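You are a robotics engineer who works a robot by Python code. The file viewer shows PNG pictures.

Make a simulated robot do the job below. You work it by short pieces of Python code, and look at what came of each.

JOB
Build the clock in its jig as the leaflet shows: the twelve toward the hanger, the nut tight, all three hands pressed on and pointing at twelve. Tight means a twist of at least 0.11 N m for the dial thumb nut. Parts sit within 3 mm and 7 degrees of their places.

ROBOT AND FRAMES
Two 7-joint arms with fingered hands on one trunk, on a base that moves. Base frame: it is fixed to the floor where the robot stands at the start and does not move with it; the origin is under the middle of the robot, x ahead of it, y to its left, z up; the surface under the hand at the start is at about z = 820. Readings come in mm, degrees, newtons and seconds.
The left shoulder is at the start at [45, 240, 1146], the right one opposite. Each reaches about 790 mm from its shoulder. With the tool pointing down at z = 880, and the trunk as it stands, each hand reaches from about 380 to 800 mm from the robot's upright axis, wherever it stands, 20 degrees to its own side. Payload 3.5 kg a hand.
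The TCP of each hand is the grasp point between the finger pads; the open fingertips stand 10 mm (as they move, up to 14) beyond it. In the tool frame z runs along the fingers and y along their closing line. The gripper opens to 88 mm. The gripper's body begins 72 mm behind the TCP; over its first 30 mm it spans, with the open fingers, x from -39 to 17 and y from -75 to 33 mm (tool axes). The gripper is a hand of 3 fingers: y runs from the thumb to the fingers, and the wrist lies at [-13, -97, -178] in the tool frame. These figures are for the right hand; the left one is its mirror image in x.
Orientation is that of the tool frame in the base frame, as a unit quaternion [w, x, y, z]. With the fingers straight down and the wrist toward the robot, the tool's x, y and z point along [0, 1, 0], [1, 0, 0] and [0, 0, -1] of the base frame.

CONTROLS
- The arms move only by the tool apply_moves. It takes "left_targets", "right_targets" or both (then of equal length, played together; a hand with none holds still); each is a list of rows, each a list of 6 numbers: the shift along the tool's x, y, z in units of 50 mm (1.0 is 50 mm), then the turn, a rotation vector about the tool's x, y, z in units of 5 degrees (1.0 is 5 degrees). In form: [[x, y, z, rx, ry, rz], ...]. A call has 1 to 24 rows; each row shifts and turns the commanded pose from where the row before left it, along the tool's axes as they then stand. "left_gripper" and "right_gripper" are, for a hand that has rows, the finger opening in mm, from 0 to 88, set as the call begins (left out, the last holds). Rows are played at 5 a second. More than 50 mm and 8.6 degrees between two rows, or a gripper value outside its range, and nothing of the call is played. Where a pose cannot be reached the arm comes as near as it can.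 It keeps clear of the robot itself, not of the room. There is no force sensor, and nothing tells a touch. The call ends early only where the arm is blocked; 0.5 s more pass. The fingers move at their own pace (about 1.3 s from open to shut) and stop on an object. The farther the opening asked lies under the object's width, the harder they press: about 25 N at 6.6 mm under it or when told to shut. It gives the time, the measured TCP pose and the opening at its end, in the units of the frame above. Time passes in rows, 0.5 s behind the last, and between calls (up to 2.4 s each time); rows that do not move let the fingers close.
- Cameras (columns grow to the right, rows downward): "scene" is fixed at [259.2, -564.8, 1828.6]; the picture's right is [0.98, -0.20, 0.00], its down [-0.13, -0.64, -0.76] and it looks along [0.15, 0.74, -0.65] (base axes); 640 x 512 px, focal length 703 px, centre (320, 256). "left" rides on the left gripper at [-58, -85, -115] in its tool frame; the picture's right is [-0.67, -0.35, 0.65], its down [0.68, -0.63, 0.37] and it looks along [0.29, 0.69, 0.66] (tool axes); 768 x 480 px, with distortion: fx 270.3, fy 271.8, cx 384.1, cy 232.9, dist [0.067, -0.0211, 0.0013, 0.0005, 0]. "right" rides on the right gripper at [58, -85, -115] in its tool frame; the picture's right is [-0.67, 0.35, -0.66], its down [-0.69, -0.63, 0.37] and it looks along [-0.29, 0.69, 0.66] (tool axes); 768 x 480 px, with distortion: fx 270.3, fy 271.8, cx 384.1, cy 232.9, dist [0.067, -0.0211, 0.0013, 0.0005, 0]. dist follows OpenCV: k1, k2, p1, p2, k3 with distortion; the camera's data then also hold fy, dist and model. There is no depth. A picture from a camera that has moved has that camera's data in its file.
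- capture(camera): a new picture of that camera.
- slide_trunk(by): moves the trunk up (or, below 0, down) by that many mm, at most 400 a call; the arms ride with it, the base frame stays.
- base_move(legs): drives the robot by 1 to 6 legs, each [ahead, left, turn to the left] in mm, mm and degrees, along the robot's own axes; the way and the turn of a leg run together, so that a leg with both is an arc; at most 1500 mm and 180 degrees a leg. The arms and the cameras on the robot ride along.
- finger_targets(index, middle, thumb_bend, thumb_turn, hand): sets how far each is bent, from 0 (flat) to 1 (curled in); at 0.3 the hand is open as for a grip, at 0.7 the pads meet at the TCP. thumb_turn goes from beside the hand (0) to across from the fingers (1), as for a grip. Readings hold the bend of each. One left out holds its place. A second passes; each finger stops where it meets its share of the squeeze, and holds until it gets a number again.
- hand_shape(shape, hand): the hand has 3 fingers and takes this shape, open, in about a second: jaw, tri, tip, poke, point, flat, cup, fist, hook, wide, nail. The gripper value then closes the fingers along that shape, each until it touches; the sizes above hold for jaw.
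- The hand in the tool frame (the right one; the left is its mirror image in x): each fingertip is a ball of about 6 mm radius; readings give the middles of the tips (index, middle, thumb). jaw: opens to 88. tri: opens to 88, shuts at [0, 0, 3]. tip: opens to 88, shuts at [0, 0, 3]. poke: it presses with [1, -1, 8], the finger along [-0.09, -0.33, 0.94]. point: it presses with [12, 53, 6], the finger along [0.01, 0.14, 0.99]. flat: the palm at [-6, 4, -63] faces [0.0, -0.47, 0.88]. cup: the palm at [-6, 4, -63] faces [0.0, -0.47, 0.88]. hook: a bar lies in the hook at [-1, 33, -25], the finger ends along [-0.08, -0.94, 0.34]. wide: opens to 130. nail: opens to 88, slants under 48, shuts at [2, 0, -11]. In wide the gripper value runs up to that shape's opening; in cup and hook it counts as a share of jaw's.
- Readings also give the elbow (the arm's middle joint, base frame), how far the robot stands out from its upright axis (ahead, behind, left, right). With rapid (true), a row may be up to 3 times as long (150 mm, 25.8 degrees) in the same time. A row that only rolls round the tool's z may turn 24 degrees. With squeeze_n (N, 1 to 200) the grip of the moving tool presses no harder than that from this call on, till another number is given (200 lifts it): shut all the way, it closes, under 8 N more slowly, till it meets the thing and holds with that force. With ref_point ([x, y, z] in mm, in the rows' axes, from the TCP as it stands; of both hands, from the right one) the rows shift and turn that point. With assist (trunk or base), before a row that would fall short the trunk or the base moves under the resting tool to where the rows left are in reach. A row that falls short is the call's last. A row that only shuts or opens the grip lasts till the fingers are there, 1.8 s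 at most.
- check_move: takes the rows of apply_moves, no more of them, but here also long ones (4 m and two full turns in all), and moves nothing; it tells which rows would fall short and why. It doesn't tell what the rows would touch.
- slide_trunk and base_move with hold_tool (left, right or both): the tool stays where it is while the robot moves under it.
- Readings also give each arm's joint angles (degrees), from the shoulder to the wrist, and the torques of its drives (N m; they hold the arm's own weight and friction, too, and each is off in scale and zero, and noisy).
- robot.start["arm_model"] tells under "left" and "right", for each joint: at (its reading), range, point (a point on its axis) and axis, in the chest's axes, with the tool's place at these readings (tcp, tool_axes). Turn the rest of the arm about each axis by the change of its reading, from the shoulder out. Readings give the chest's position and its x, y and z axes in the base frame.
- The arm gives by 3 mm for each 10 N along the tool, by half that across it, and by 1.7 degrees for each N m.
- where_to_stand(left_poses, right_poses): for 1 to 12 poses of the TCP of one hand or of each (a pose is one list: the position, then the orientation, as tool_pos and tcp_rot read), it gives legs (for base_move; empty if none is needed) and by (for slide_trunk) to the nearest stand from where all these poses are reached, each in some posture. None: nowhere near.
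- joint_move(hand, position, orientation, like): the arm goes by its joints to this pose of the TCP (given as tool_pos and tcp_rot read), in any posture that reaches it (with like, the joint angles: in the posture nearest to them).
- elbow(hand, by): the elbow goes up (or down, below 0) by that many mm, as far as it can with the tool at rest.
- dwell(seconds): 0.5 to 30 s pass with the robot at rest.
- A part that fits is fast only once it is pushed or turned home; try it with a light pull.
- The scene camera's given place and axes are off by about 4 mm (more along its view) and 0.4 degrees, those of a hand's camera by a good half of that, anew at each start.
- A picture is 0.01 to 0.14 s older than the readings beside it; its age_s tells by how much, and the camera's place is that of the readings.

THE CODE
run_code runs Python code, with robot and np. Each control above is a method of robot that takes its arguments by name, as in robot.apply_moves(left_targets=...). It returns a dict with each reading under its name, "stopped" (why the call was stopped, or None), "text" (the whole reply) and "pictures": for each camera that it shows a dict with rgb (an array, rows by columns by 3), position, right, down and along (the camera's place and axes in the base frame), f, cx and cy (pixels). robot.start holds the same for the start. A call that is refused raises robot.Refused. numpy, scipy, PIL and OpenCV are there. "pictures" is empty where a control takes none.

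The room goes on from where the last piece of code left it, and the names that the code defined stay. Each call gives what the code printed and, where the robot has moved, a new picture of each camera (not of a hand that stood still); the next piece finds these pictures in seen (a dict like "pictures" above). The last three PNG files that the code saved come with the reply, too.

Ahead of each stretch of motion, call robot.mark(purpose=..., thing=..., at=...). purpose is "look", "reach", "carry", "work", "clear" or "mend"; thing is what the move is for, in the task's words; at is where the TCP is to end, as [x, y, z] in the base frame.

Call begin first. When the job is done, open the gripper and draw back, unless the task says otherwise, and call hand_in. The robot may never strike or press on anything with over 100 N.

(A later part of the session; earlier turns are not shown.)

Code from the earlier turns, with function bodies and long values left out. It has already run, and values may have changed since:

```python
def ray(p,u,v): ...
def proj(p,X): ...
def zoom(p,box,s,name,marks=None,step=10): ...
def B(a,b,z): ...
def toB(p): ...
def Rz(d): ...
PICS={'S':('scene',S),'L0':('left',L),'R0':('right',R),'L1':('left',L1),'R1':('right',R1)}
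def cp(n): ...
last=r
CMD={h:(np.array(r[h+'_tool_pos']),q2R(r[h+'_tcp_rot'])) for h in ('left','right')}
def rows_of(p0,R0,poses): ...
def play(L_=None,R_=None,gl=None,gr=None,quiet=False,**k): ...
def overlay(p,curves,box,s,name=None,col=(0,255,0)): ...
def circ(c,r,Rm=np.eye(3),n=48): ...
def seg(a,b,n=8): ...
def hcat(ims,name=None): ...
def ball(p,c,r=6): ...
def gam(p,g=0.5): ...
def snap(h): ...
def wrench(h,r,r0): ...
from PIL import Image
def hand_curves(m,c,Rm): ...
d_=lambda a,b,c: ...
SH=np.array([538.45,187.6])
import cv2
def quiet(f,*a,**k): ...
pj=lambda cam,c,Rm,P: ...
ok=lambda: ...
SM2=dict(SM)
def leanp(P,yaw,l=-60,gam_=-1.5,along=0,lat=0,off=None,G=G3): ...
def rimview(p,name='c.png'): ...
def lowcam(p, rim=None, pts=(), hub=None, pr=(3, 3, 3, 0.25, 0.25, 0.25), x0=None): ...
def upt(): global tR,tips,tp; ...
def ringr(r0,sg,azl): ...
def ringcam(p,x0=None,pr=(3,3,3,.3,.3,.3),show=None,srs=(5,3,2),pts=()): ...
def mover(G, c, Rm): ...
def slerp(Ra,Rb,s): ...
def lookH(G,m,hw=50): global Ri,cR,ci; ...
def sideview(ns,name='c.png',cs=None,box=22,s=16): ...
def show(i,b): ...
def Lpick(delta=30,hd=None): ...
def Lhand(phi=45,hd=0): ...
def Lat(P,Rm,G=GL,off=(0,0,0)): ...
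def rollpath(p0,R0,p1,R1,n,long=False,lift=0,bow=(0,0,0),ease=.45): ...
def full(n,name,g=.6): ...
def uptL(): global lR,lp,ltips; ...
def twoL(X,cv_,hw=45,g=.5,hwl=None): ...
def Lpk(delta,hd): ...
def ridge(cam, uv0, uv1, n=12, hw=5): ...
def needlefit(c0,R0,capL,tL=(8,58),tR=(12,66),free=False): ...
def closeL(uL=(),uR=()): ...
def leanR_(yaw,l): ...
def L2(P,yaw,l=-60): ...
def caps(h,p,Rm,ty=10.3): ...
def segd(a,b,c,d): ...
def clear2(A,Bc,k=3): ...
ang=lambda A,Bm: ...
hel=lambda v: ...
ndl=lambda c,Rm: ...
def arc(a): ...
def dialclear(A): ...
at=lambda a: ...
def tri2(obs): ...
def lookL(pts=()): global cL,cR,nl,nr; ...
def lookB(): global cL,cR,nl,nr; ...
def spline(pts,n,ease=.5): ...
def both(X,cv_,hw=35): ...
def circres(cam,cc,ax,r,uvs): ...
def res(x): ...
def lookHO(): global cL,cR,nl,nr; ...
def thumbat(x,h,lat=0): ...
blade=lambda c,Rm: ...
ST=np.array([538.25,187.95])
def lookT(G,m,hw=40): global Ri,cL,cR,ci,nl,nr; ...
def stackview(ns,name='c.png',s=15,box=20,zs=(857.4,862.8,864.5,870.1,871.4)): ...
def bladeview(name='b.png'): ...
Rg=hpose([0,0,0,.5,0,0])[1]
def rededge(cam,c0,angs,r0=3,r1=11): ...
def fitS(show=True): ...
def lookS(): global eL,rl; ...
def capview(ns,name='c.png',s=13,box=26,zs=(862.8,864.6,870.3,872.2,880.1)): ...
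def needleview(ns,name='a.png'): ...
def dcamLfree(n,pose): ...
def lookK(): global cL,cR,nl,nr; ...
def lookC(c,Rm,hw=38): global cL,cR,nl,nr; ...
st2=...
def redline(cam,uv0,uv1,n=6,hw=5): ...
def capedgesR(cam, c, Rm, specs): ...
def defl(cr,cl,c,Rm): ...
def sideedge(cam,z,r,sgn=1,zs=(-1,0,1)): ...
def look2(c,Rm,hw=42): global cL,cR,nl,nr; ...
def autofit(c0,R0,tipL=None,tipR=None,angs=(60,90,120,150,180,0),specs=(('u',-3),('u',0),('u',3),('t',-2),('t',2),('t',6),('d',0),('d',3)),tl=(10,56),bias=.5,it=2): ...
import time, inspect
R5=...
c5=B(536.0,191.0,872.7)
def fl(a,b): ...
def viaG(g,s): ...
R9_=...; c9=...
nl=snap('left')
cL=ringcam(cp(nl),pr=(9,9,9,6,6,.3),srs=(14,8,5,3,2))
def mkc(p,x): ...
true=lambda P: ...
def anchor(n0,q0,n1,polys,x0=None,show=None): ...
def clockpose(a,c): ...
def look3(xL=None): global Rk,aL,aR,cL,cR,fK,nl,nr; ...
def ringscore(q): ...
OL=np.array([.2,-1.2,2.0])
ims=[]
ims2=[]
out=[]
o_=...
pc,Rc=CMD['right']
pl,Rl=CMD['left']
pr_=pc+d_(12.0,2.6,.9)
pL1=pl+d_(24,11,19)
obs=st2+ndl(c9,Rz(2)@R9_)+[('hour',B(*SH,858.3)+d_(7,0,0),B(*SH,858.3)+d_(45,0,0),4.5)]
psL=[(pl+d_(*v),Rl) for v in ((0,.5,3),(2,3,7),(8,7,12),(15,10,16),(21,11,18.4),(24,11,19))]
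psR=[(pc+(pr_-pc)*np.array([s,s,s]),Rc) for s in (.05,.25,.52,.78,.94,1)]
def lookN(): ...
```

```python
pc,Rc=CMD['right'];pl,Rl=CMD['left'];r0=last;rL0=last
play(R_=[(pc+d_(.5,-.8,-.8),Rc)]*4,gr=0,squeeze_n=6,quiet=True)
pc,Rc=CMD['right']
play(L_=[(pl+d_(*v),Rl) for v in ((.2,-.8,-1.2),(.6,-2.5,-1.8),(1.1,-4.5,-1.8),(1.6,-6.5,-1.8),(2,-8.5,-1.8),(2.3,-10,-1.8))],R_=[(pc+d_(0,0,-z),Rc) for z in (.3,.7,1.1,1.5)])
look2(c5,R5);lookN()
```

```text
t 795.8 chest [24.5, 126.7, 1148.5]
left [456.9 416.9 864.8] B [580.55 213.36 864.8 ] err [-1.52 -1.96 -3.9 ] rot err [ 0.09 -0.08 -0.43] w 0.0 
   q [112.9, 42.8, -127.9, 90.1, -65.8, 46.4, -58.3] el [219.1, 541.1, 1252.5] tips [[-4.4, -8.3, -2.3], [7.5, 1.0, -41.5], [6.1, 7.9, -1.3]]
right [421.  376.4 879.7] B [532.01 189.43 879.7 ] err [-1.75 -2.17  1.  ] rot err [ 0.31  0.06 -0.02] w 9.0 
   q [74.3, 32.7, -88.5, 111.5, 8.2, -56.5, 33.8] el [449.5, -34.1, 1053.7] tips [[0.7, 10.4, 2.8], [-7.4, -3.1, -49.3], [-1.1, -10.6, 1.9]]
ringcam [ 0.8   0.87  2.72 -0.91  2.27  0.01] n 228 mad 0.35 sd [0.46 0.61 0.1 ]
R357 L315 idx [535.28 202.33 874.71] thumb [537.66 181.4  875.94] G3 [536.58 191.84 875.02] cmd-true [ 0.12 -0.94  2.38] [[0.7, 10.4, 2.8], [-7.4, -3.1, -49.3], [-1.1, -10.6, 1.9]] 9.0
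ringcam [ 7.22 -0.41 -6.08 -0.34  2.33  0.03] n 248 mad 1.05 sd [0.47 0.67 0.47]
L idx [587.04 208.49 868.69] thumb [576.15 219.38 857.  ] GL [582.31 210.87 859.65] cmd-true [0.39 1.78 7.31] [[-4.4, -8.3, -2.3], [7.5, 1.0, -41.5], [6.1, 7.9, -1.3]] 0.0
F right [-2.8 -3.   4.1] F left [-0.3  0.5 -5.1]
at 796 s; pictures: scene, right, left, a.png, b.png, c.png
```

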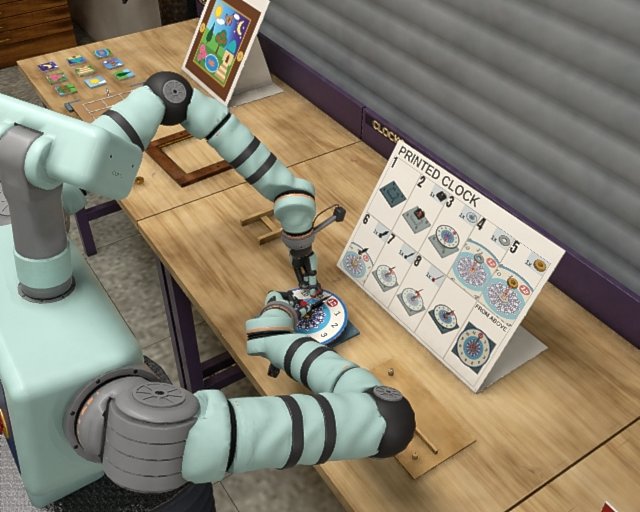

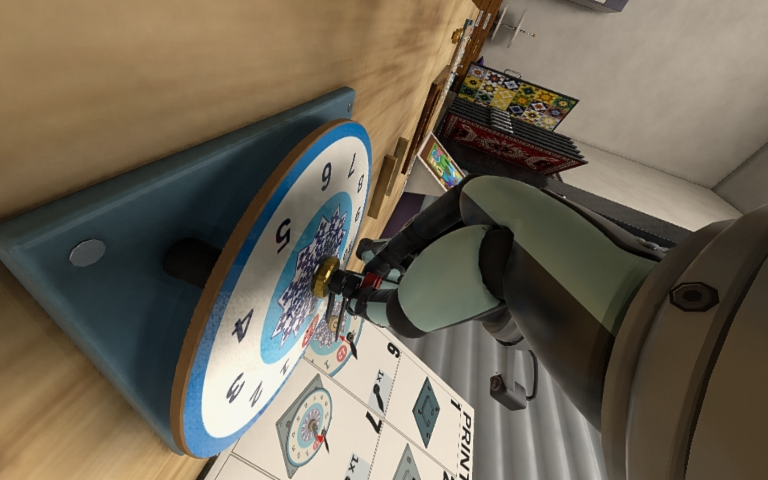

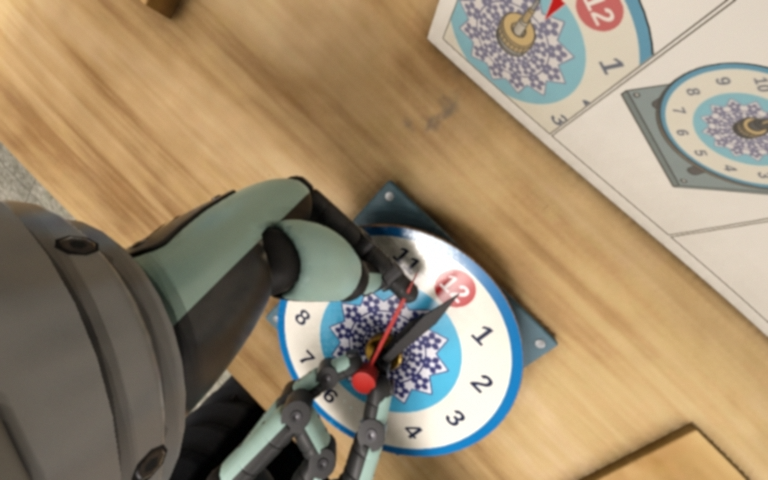

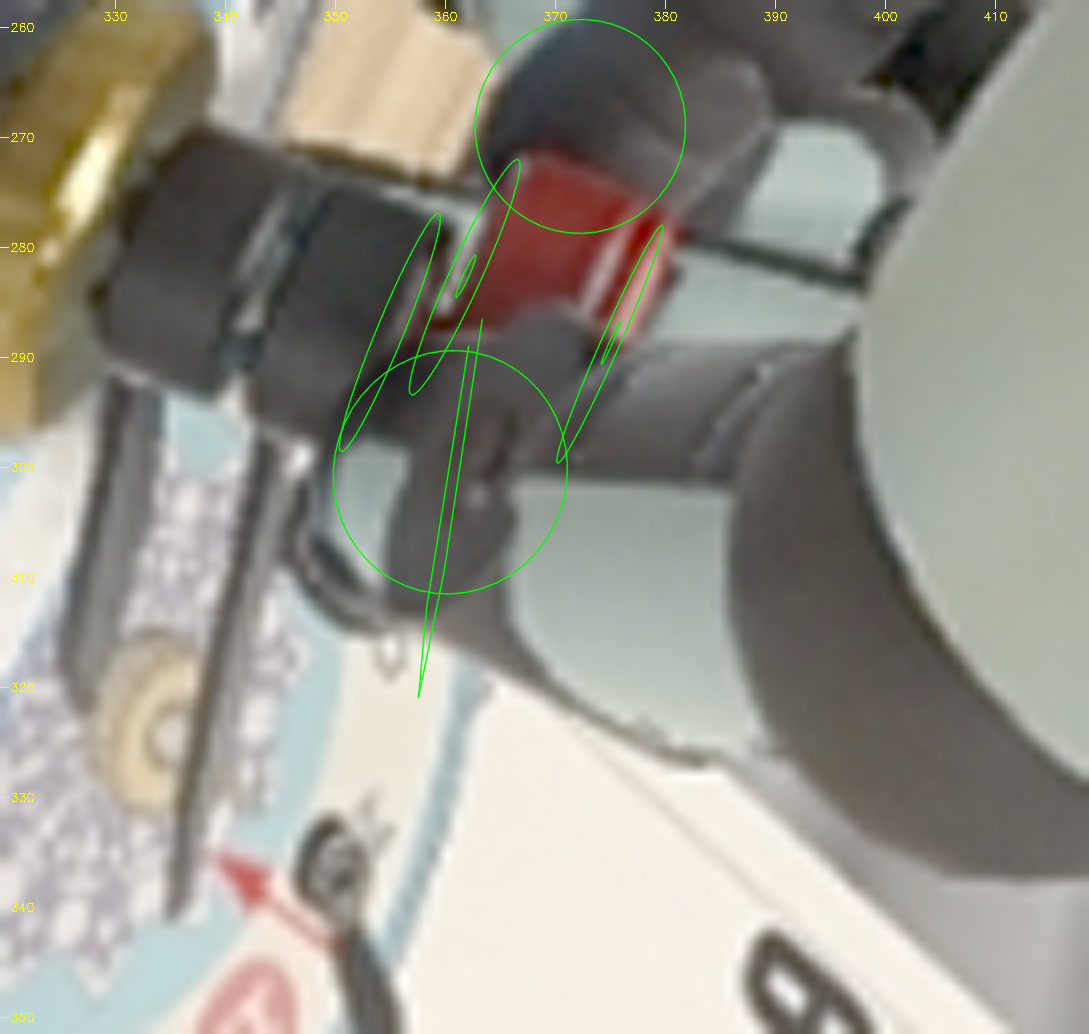

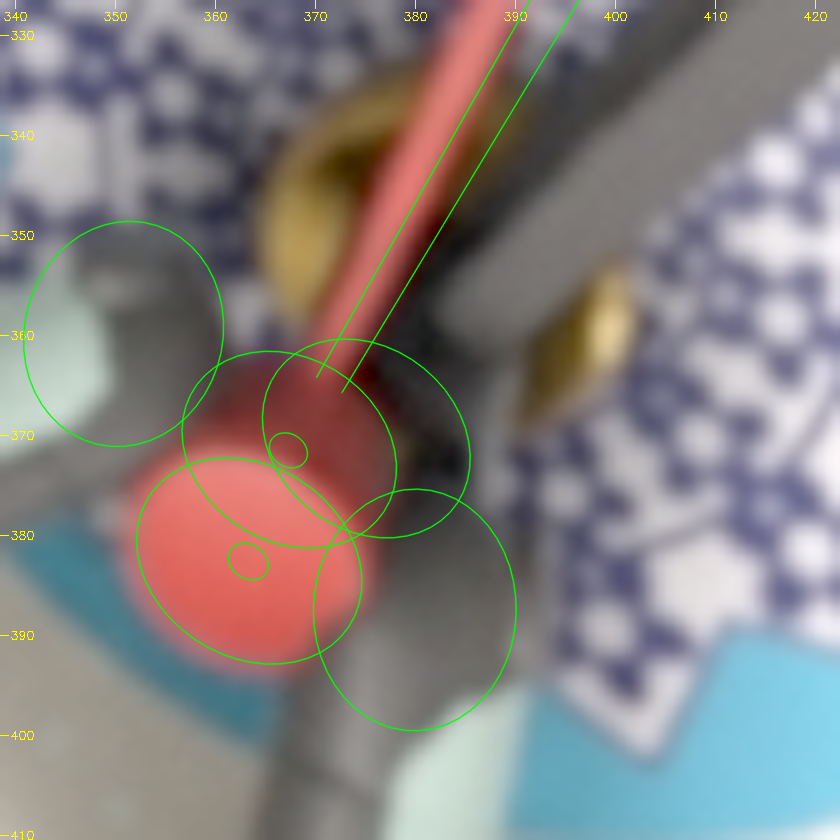

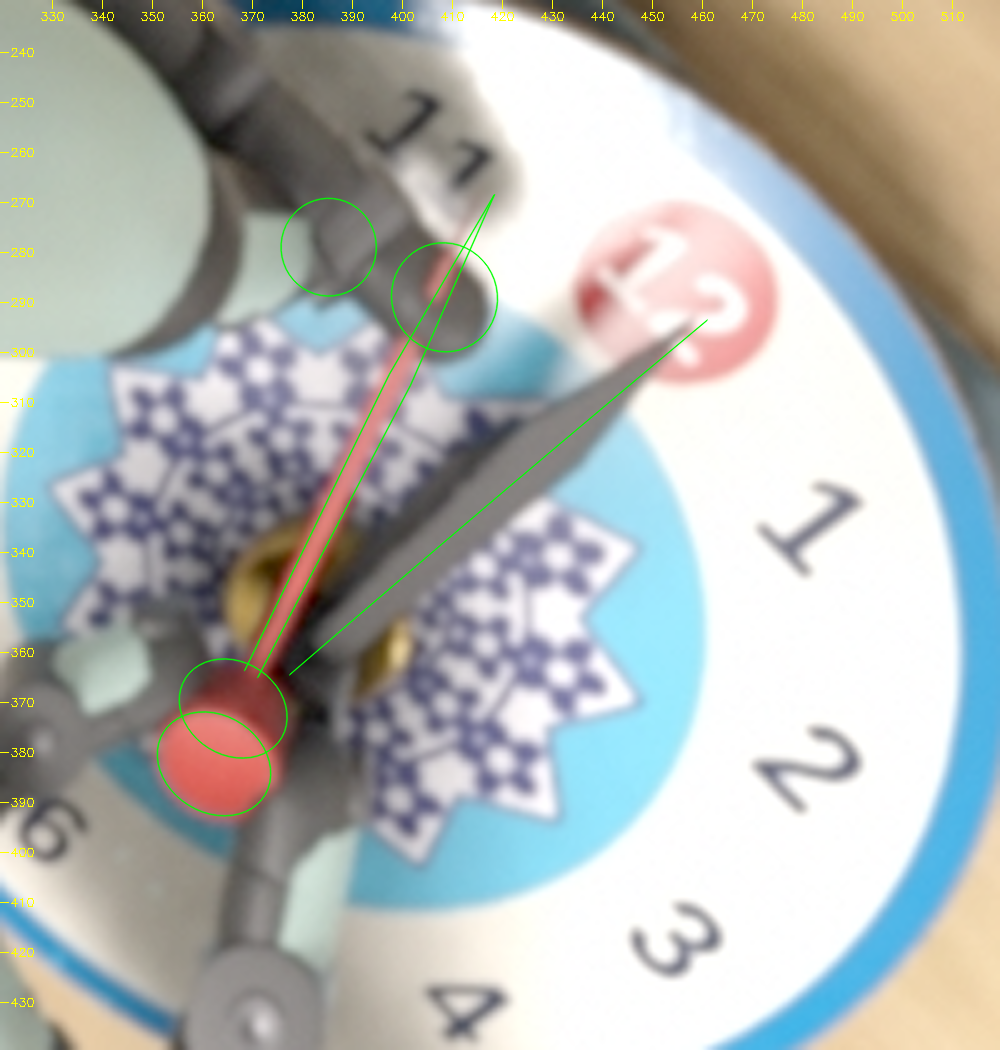

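```python
pc,Rc=CMD['right'];pl,Rl=CMD['left']
psL=[(pl+d_(*v),Rl) for v in ((0,0,-2.5),(-.5,0,-5.5),(-2,-1,-7.2),(-4.5,-2.8,-7.4),(-7,-4.6,-7.4),(-8.8,-5.8,-7.4),(-9.6,-6.3,-7.4))]
dd=d_(4.9,-3.2,-26)
psR=[(pc,Rc)]*2+[(pc+dd*np.array([min(1,s*1.4),min(1,s*1.4),s]),Rc) for s in (.08,.25,.47,.68,.84,.94,1)]
for i in (0,3,5,8):
    p_,R_=psL[min(i,6)];q_,Q_=psR[i];Br=caps('right',q_-d_(.6,-.3,2),Q_,21 if i else 11);print(clear2(caps('left',p_-d_(2.4,1.7,1.6),R_,4),Br,2),'|',dialclear(Br[1:3]+Br[4:]),'|',clear2(Br,st2,2))
print(robot.check_move(right_targets=rows_of(pc,Rc,psR))['text'][:60])
robot.mark(purpose='mend',thing='dial (hold the clock down while the second hand is lifted off)',at=[float(v) for v in pc+dd])
play(R_=psR,L_=psL,gr=31)
look2(c5,R5);lookN()
```

```text
t2-it 32.0 tt-it 33.8 | t2 24.8 | tt-cap -2.1 tt-hub -1.3
m2-it 25.7 t2-it 26.1 | t2 18.0 | tt-hub 5.5 it-cap 9.1
it-it 20.8 tt-it 21.4 | t2 6.8 | tt-nut 5.0 it-nut 6.3
it-it 20.0 i2-it 22.1 | t2 -1.5 | tt-nut 2.6 it-nut 3.3
every row is in reach
right fingertips at the last pose, as 
t 800.3 chest [23.4, 126.9, 1147.4]
left [451.7 407.8 859. ] B [572.3 206.9 859. ] err [-0.21 -1.6  -2.3 ] rot err [ 0.08 -0.04 -0.33] w 0.0 
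   q [113.2, 42.1, -128.5, 92.1, -66.7, 44.3, -55.0] el [221.7, 538.6, 1250.4] tips [[-4.0, -12.0, -2.2], [7.6, 2.9, -42.8], [5.4, 8.6, -2.1]]
right [426.8 377.  853.6] B [537.61 187.79 853.6 ] err [-1.69 -0.46  0.9 ] rot err [ 0.48  0.01 -0.08] w 28.3 
   q [72.0, 32.0, -89.9, 107.9, 2.6, -53.3, 35.2] el [444.0, -36.3, 1042.3] tips [[0.3, 18.4, 2.9], [-6.9, -2.6, -41.8], [-1.2, -18.8, 2.3]]
ringcam [-0.76  2.3  -0.29 -0.22  0.2   0.05] n 84 mad 0.22 sd [0.5  0.64 0.14]
R358 L316 idx [539.29 208.5  851.23] thumb [543.48 171.5  851.65] G3 [541.16 190.04 851.05] cmd-true [ 0.44 -2.34  0.35] [[0.3, 18.4, 2.9], [-6.9, -2.6, -41.8], [-1.2, -18.8, 2.3]] 28.3
ringcam [ 0.59  1.11 -0.53  0.41  0.15 -0.01] n 226 mad 0.97 sd [0.5  0.61 0.44]
L idx [576.8  200.51 868.4 ] thumb [567.59 215.15 853.78] GL [572.89 205.58 856.63] cmd-true [0.21 0.78 2.94] [[-4.0, -12.0, -2.2], [7.6, 2.9, -42.8], [5.4, 8.6, -2.1]] 0.0
F right [-1.5 -1.4  8.9] F left [ 0.   1.2 -3.7]
at 800 s; pictures: scene, right, left, a.png, b.png, c.png
```

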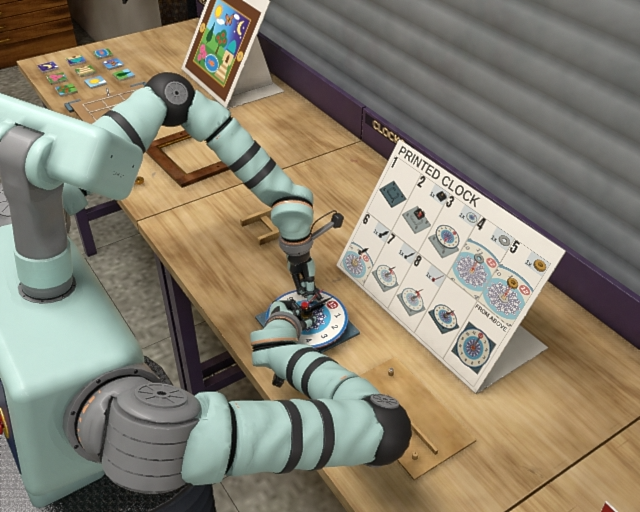

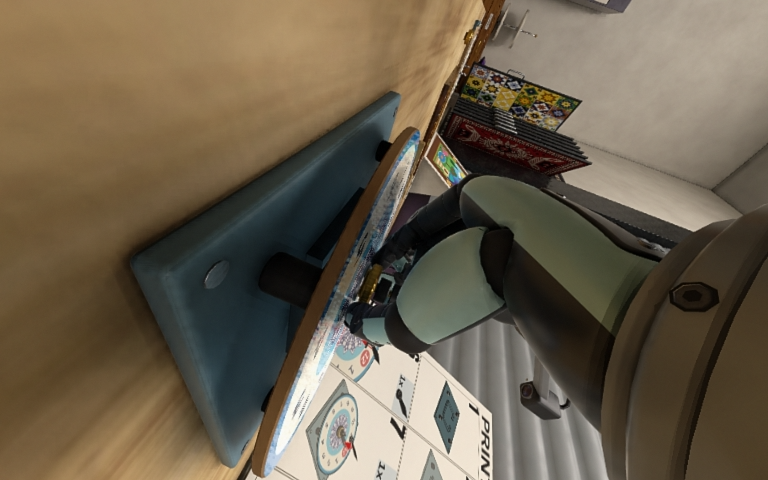

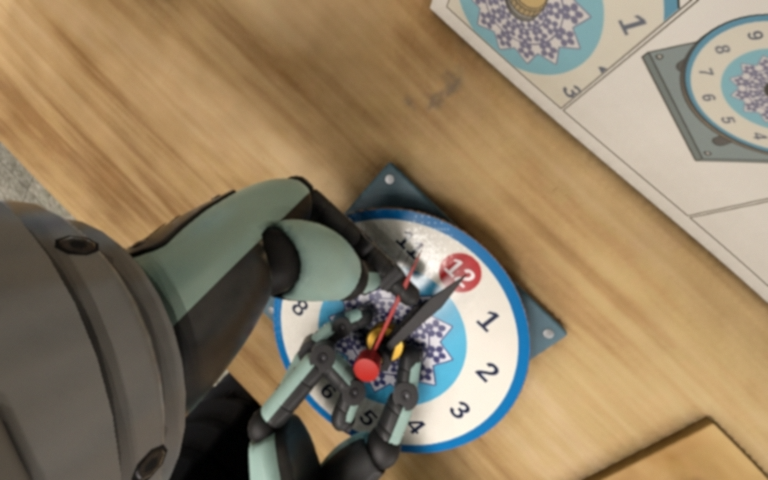

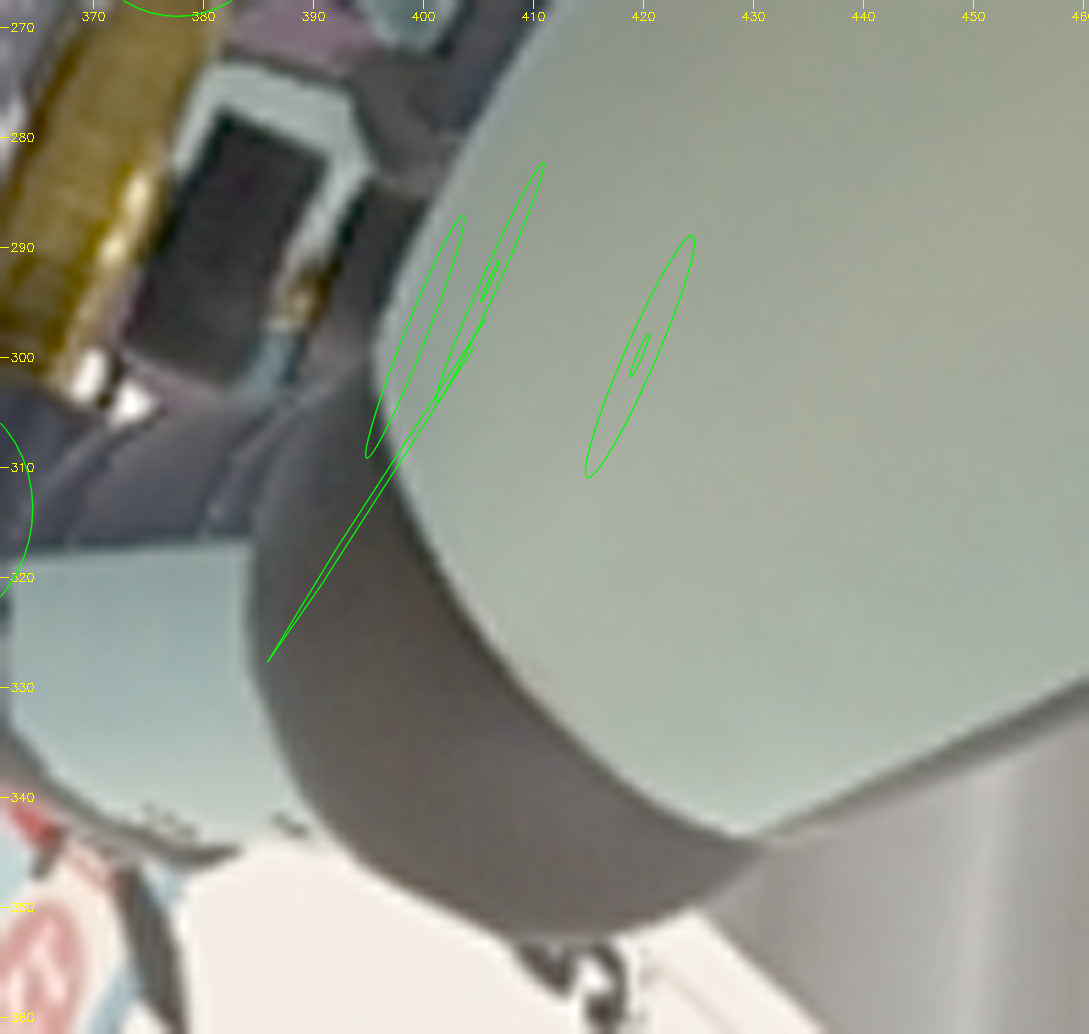

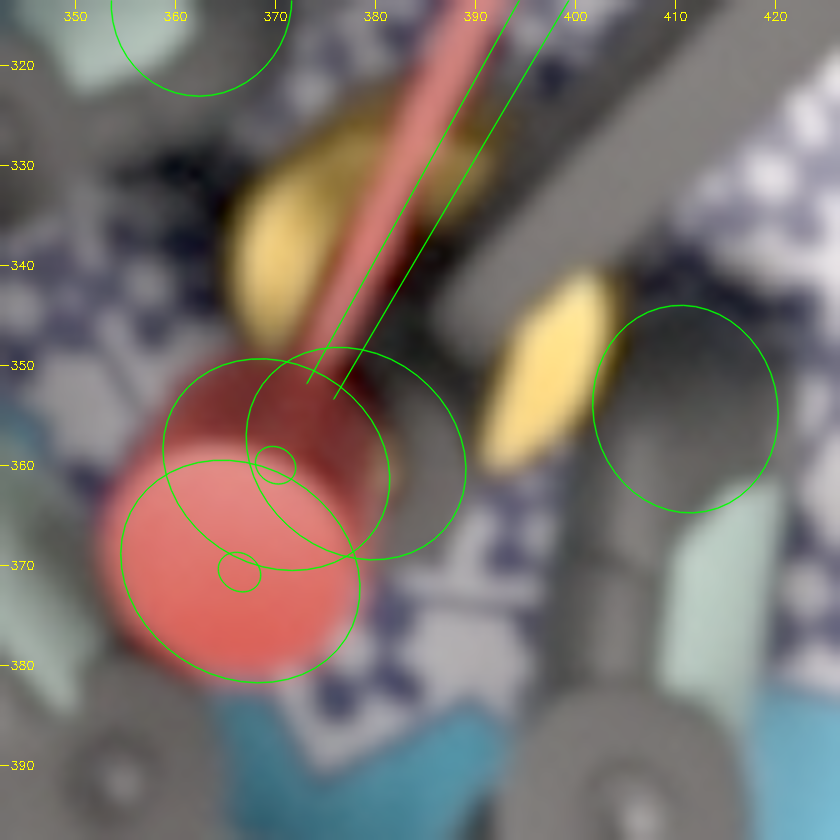

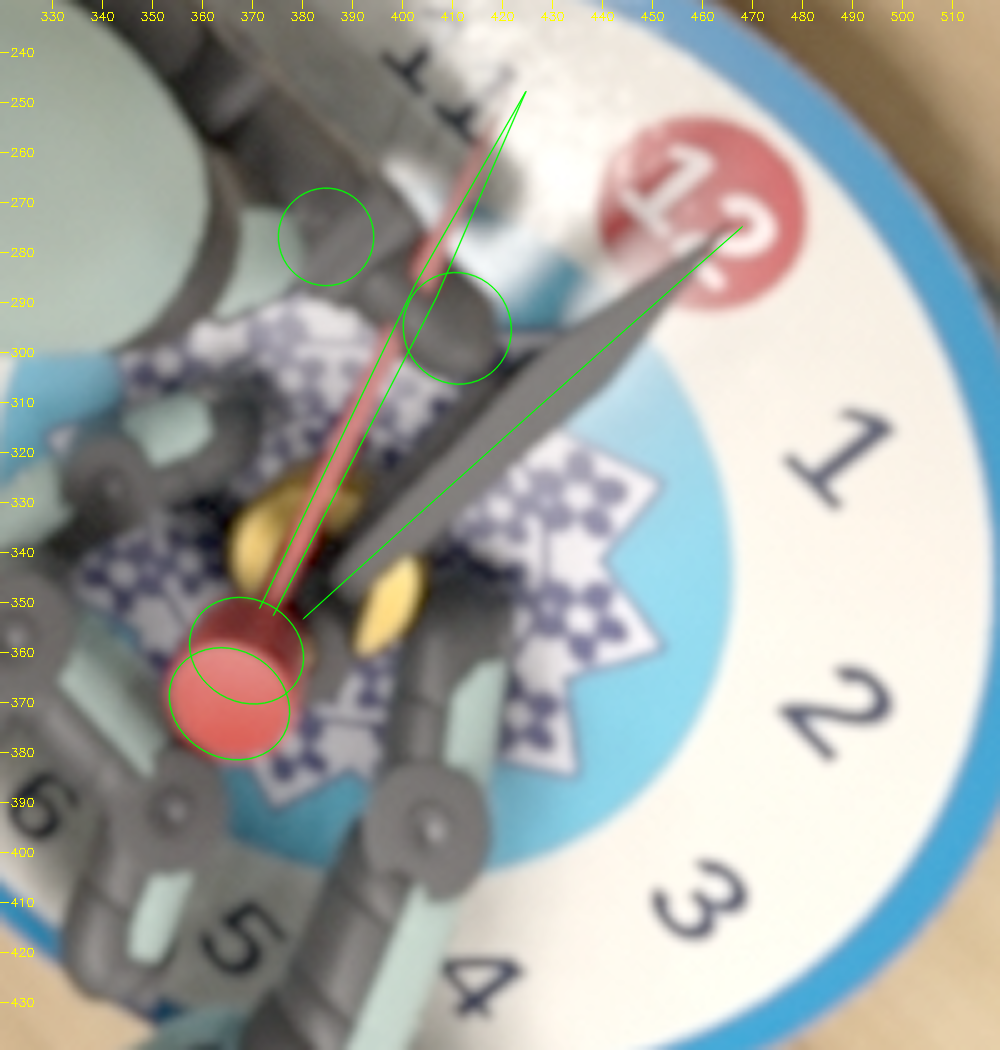

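```python
pc,Rc=CMD['right'];pl,Rl=CMD['left']
robot.mark(purpose='mend',thing='second hand (stuck off centre), lift it by its needle',at=[float(v) for v in pl+[0,0,4.5]])
play(R_=[(pc+d_(-.3,0,-z),Rc) for z in (1.5,3.5,5.5,7,8,8)],L_=[(pl+[0,0,z],Rl) for z in (0,.5,1.5,2.7,3.8,4.5)])
def watch(n,step=3):
    global nl,cL
    ims=[]
    for k in range(n*step):
        nl=snap('left')
        if k%step==0:
            cL=quiet(ringcam,cp(nl),x0=cL['x'],pr=(9,9,9,5,5,.3),srs=(8,5,3,2));uv=proj(cL,B(*ST,876))[0].astype(int)
            print(nl,cL['x'].round(1));ims.append(overlay(gam(cL,.6),hand_curves(SM2,c5,Rz(4.5)@R5)[:3],(uv[0]-30,uv[1]-125,uv[0]+65,uv[1]+25),4))
    Image.fromarray(hcat(ims)).save('a.png')
watch(4);uptL();print('F right',wrench('right',last,r0).round(1),'F left',wrench('left',last,rL0).round(1))
```

```text
t 802.1 chest [22.9, 126.4, 1148.3]
left [451.1 406.2 861.7] B [571.14 205.64 861.7 ] err [-0.81 -3.2  -4.1 ] rot err [ 0.08 -0.04 -0.33] w 0.0 
   q [113.4, 42.2, -128.3, 92.0, -66.6, 44.7, -55.3] el [222.4, 536.5, 1250.7] tips [[-3.0, -7.9, -1.4], [8.2, 3.9, -43.0], [6.4, 10.2, -2.4]]
right [427.8 376.6 853. ] B [538.38 187.04 853.  ] err [-0.41 -0.75  8.3 ] rot err [ 1.29 -0.48 -0.1 ] w 27.3 
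   q [71.0, 31.8, -89.6, 107.3, 0.6, -52.8, 35.4] el [442.7, -37.6, 1036.5] tips [[-1.2, 18.1, 2.6], [-7.9, -2.8, -40.6], [-3.2, -17.7, 1.3]]
L317 [ 0.4  0.9  0.6  0.4  0.1 -0. ]
L320 [ 0.   0.8  0.9  0.5 -0.  -0. ]
L323 [ 0.2  1.1  0.6  0.4  0.  -0. ]
L326 [ 0.2  0.9  0.5  0.4  0.1 -0. ]
L idx [574.87 202.17 868.1 ] thumb [565.63 215.78 856.01] GL [571.94 204.87 859.78] cmd-true [1.16 1.49 4.28] [[-3.0, -7.9, -1.4], [8.2, 3.9, -43.0], [6.4, 10.2, -2.4]] 0.0
F right [ 1.9 -1.3 27.8] F left [-1.3  2.9 -9.3]
at 806 s; pictures: scene, left, a.png
```

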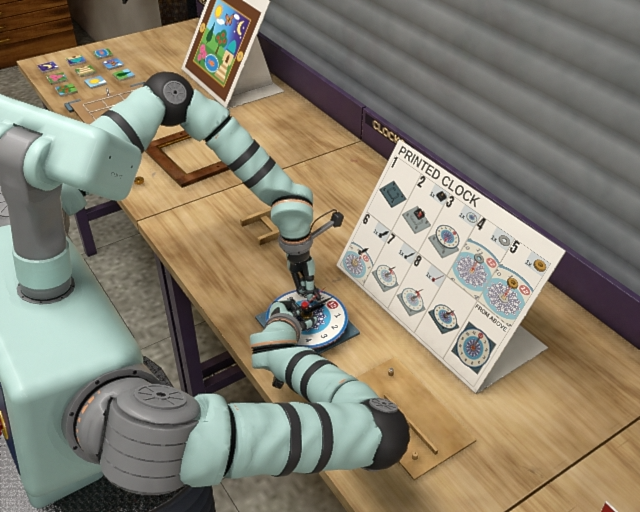

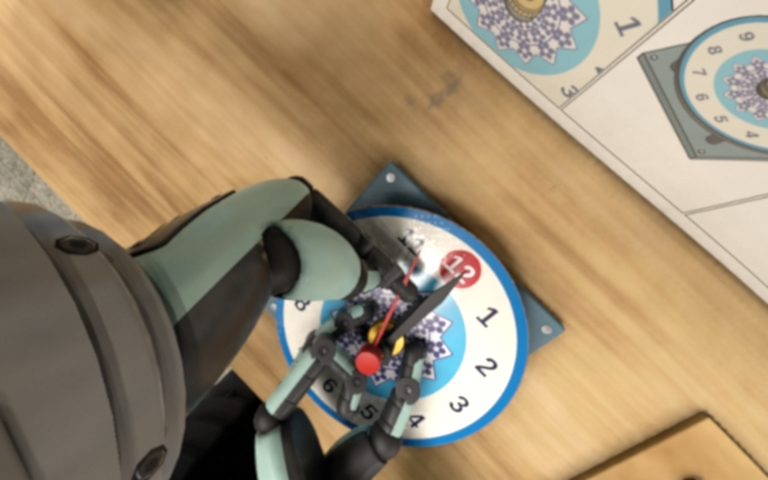

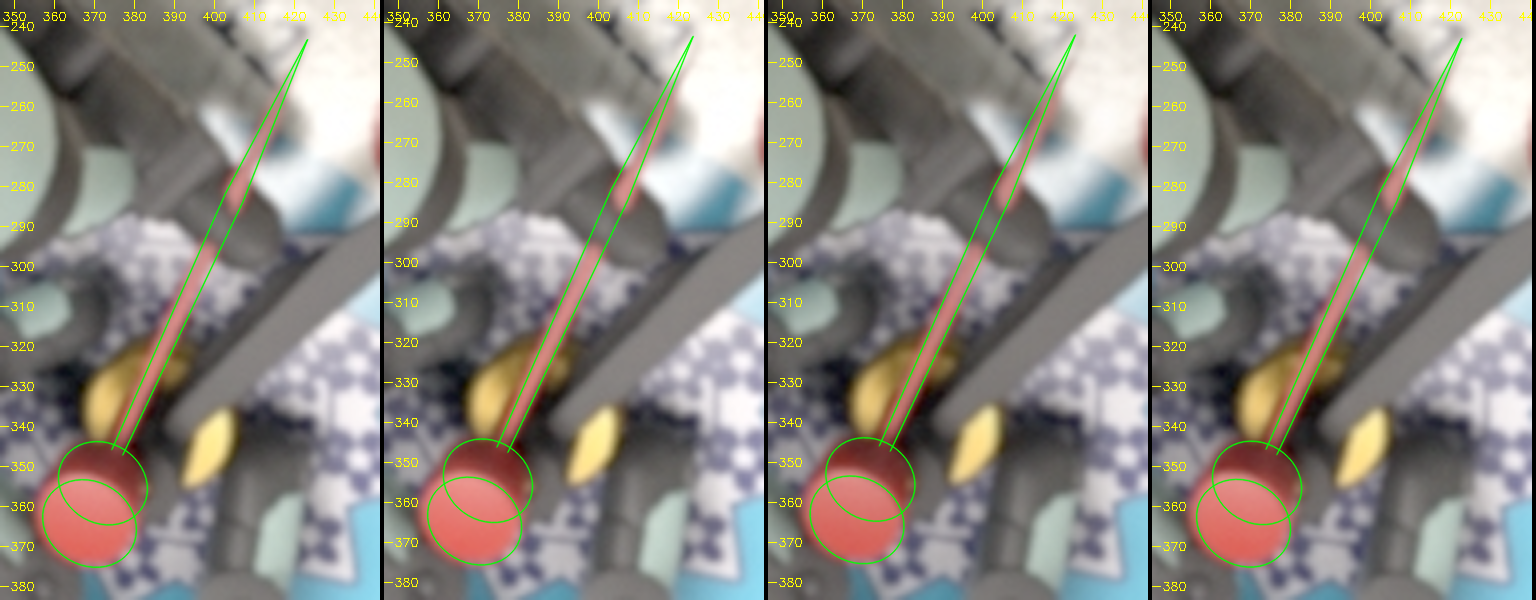

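```python
pc,Rc=CMD['right'];pl,Rl=CMD['left']
play(R_=[(pc+d_(0,0,-z),Rc) for z in (1,2,2.5)],L_=[(pl+d_(.5,-2,6.5)*s,Rl) for s in (.1,.3,.55,.8,1)])
watch(4,4);uptL();print('F right',wrench('right',last,r0).round(1),'F left',wrench('left',last,rL0).round(1))
```

```text
t 809.4 chest [22.5, 126.1, 1147.8]
left [449.3 405.9 867.3] B [569.36 206.05 867.3 ] err [-3.83 -1.84 -5.  ] rot err [-0.02 -0.06 -0.34] w 0.0 
   q [114.1, 42.6, -128.2, 92.5, -66.5, 45.4, -55.3] el [218.3, 539.6, 1258.6] tips [[-3.7, -4.1, 0.9], [8.2, 3.9, -43.0], [5.7, 10.8, -2.0]]
right [428. 377. 853.] B [538.72 187.34 853.  ] err [-0.21 -0.35 10.8 ] rot err [ 1.47 -0.54 -0.15] w 26.4 
   q [70.8, 31.8, -89.5, 107.4, 0.4, -53.0, 35.4] el [443.6, -36.5, 1036.3] tips [[-1.2, 18.1, 2.6], [-7.9, -2.8, -40.6], [-3.0, -19.6, 2.5]]
L329 [ 0.9 -0.1 -0.6  0.6 -0.   0. ]
L333 [ 0.7  0.  -0.4  0.6 -0.   0. ]
L337 [ 0.6  0.  -0.3  0.6 -0.1  0. ]
L341 [ 0.7  0.1 -0.4  0.6 -0.   0. ]
L idx [574.48 202.92 869.28] thumb [565.2  215.62 860.83] GL [570.81 204.56 865.28] cmd-true [ 2.79 -0.21  5.29] [[-3.7, -4.1, 0.9], [8.2, 3.9, -43.0], [5.7, 10.8, -2.0]] 0.0
F right [ 1.6 -4.4 30.5] F left [ -3.    6.7 -15.7]
at 813 s; pictures: scene, left, a.png
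```

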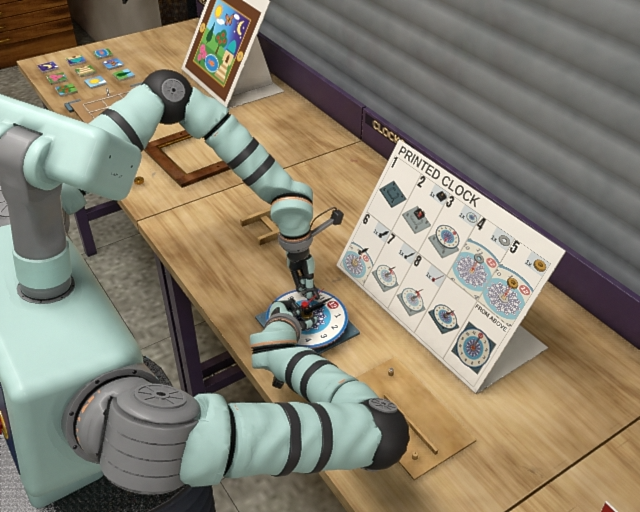

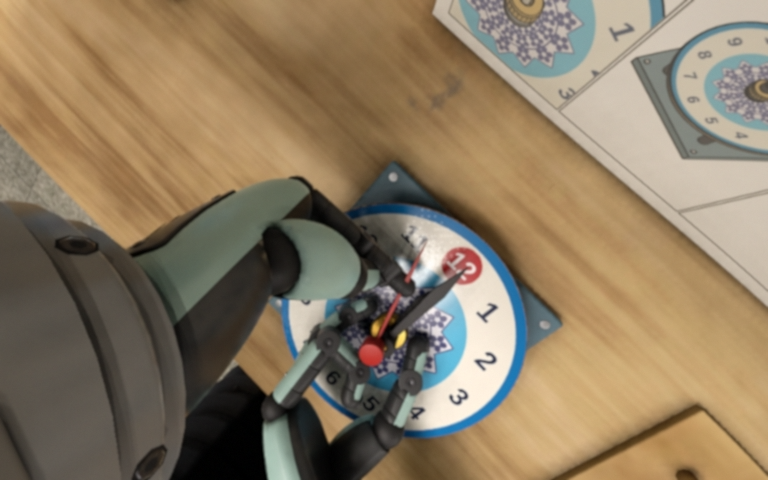

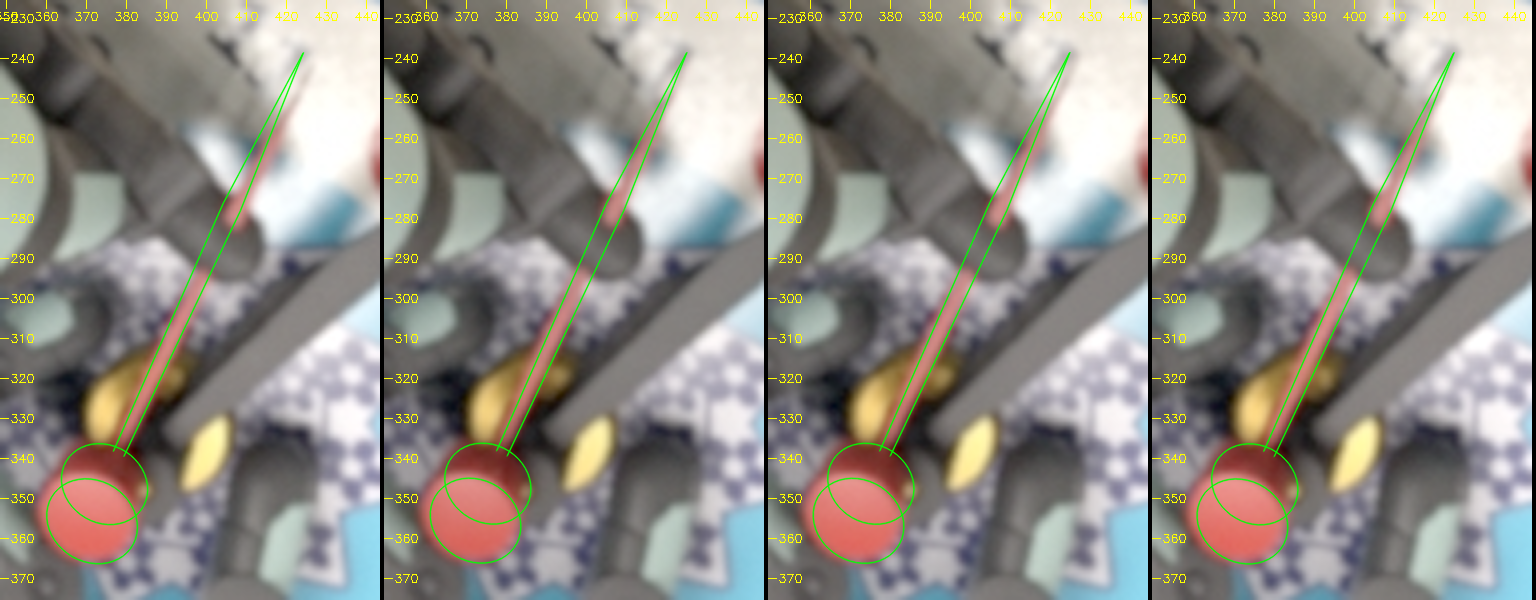

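```python
nl=snap('left');ims=[]
for n in ('L316','L326','L329','L341',nl):
    c=quiet(ringcam,cp(n),x0=cL['x'],pr=(9,9,9,5,5,.3),srs=(8,5,3,2));uv=proj(c,B(*ST,874))[0].astype(int)
    ims.append(overlay(gam(c,.55),hand_curves(SM2,c5,Rz(4.5)@R5)[:3]+[circ(B(*ST,870.3),6.1),circ(B(*ST,871.5),2)],(uv[0]-27,uv[1]-22,uv[0]+20,uv[1]+26),10))
Image.fromarray(np.vstack([hcat(ims[:3]),hcat(ims[2:])])).save('a.png')
sc=robot.capture(camera='scene')['pictures']['scene'];Image.fromarray(zoom(gam(sc,.7),(275,270,355,350),12,None)).save('b.png')
nr=snap('right');Image.fromarray(zoom(gam(cp(nr),.5),(320,220,440,380),6,None)).save('c.png')
```

```text
at 818 s; pictures: a.png, b.png, c.png
```

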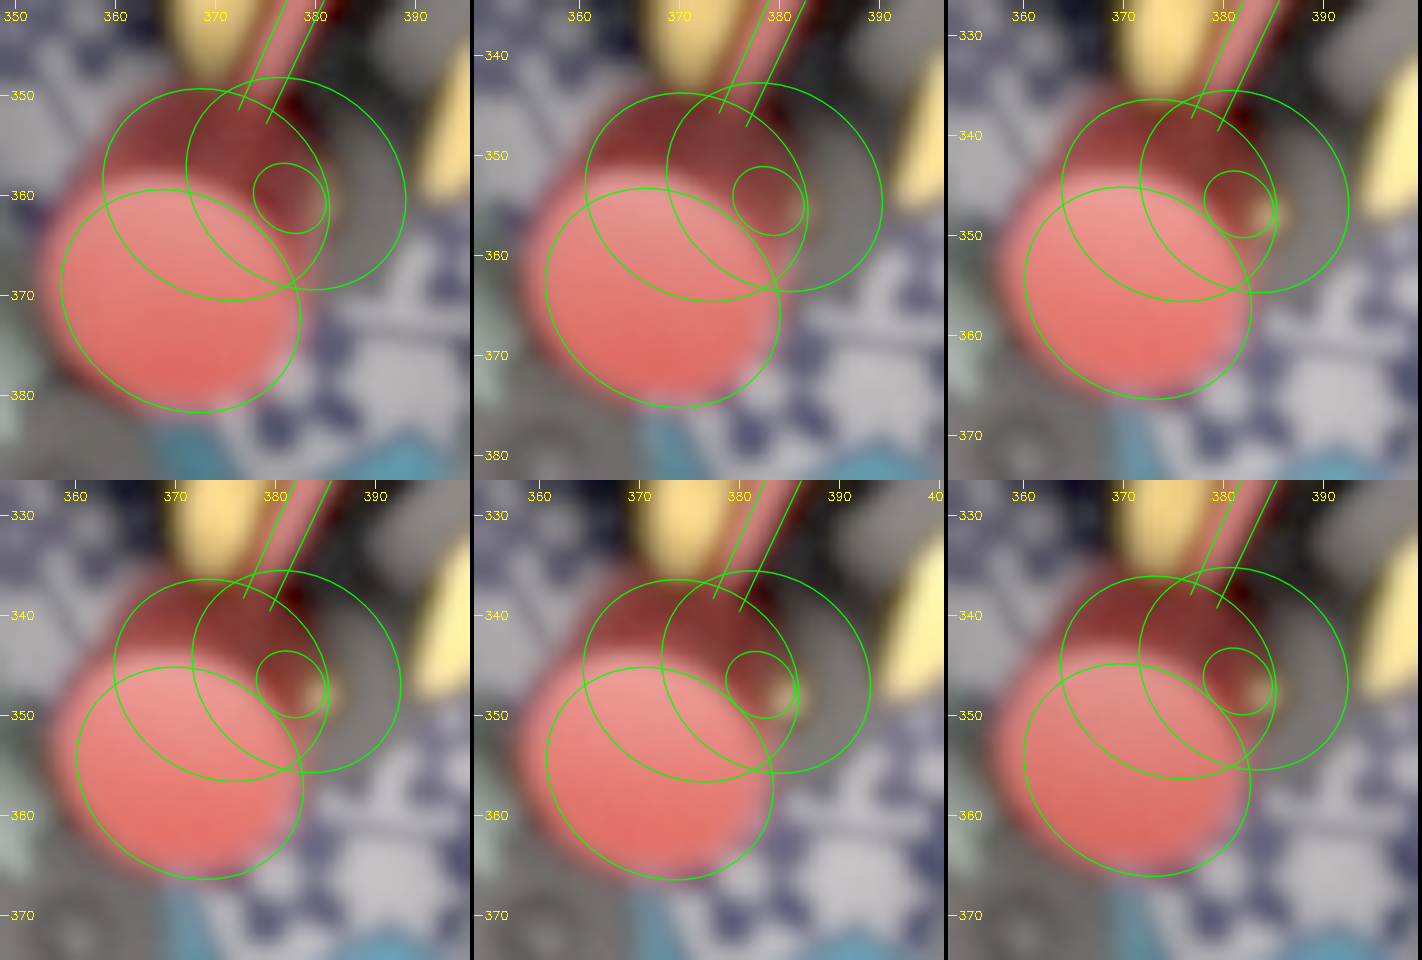

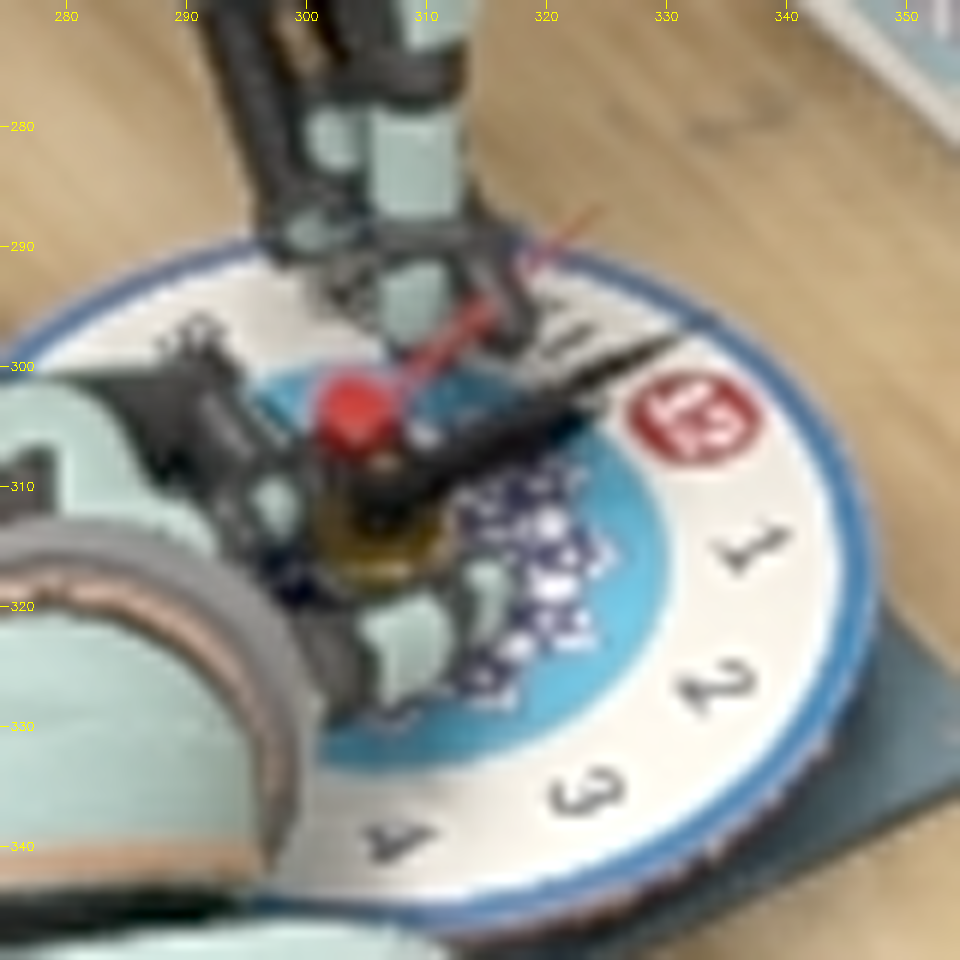

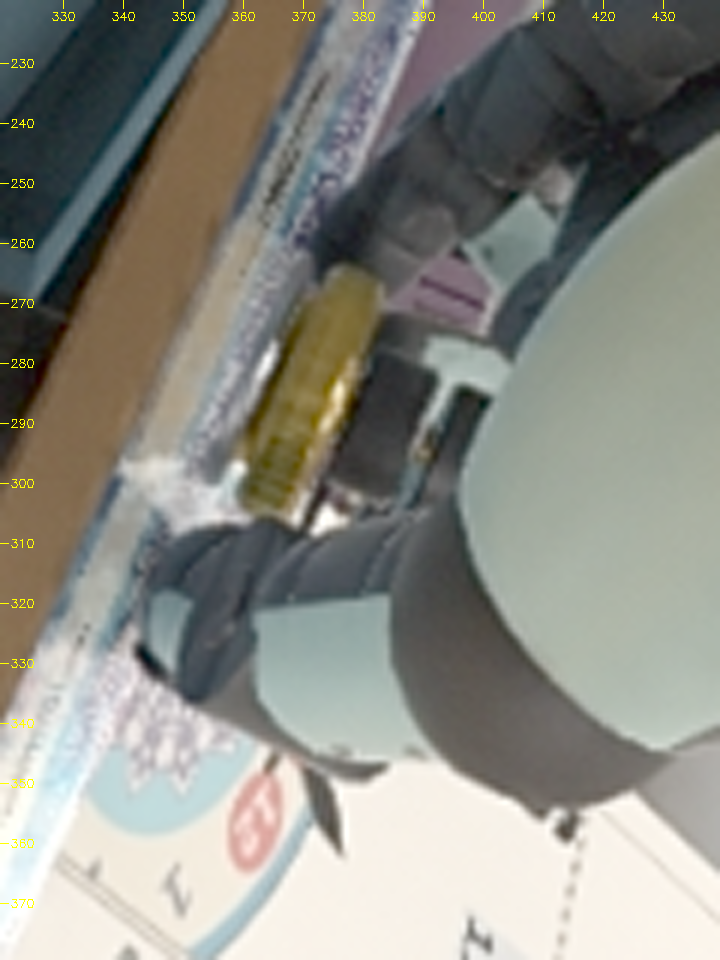

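```python
Ls=sorted([k for k in PICS if k[0]=='L' and k[1:].isdigit()],key=lambda k:int(k[1:]))
ims=[]
for n in Ls:
    k=int(n[1:])
    if 100<=k<=175 and k%2==0:
        c=cp(n);uv=proj(c,B(ST[0]+30,ST[1],870))[0].astype(int);x0=int(np.clip(uv[0]-70,0,628));y0=int(np.clip(uv[1]-70,0,340))
        im=zoom(gam(c,.7),(x0,y0,x0+140,y0+140),1.4,None,step=1000);cv2.putText(im,n,(5,20),0,.6,(255,0,0),2);ims.append(im)
Image.fromarray(np.vstack([hcat(ims[i:i+8]) for i in range(0,32,8)])).save('a.png')
```

```text
at 818 s; pictures: a.png
```

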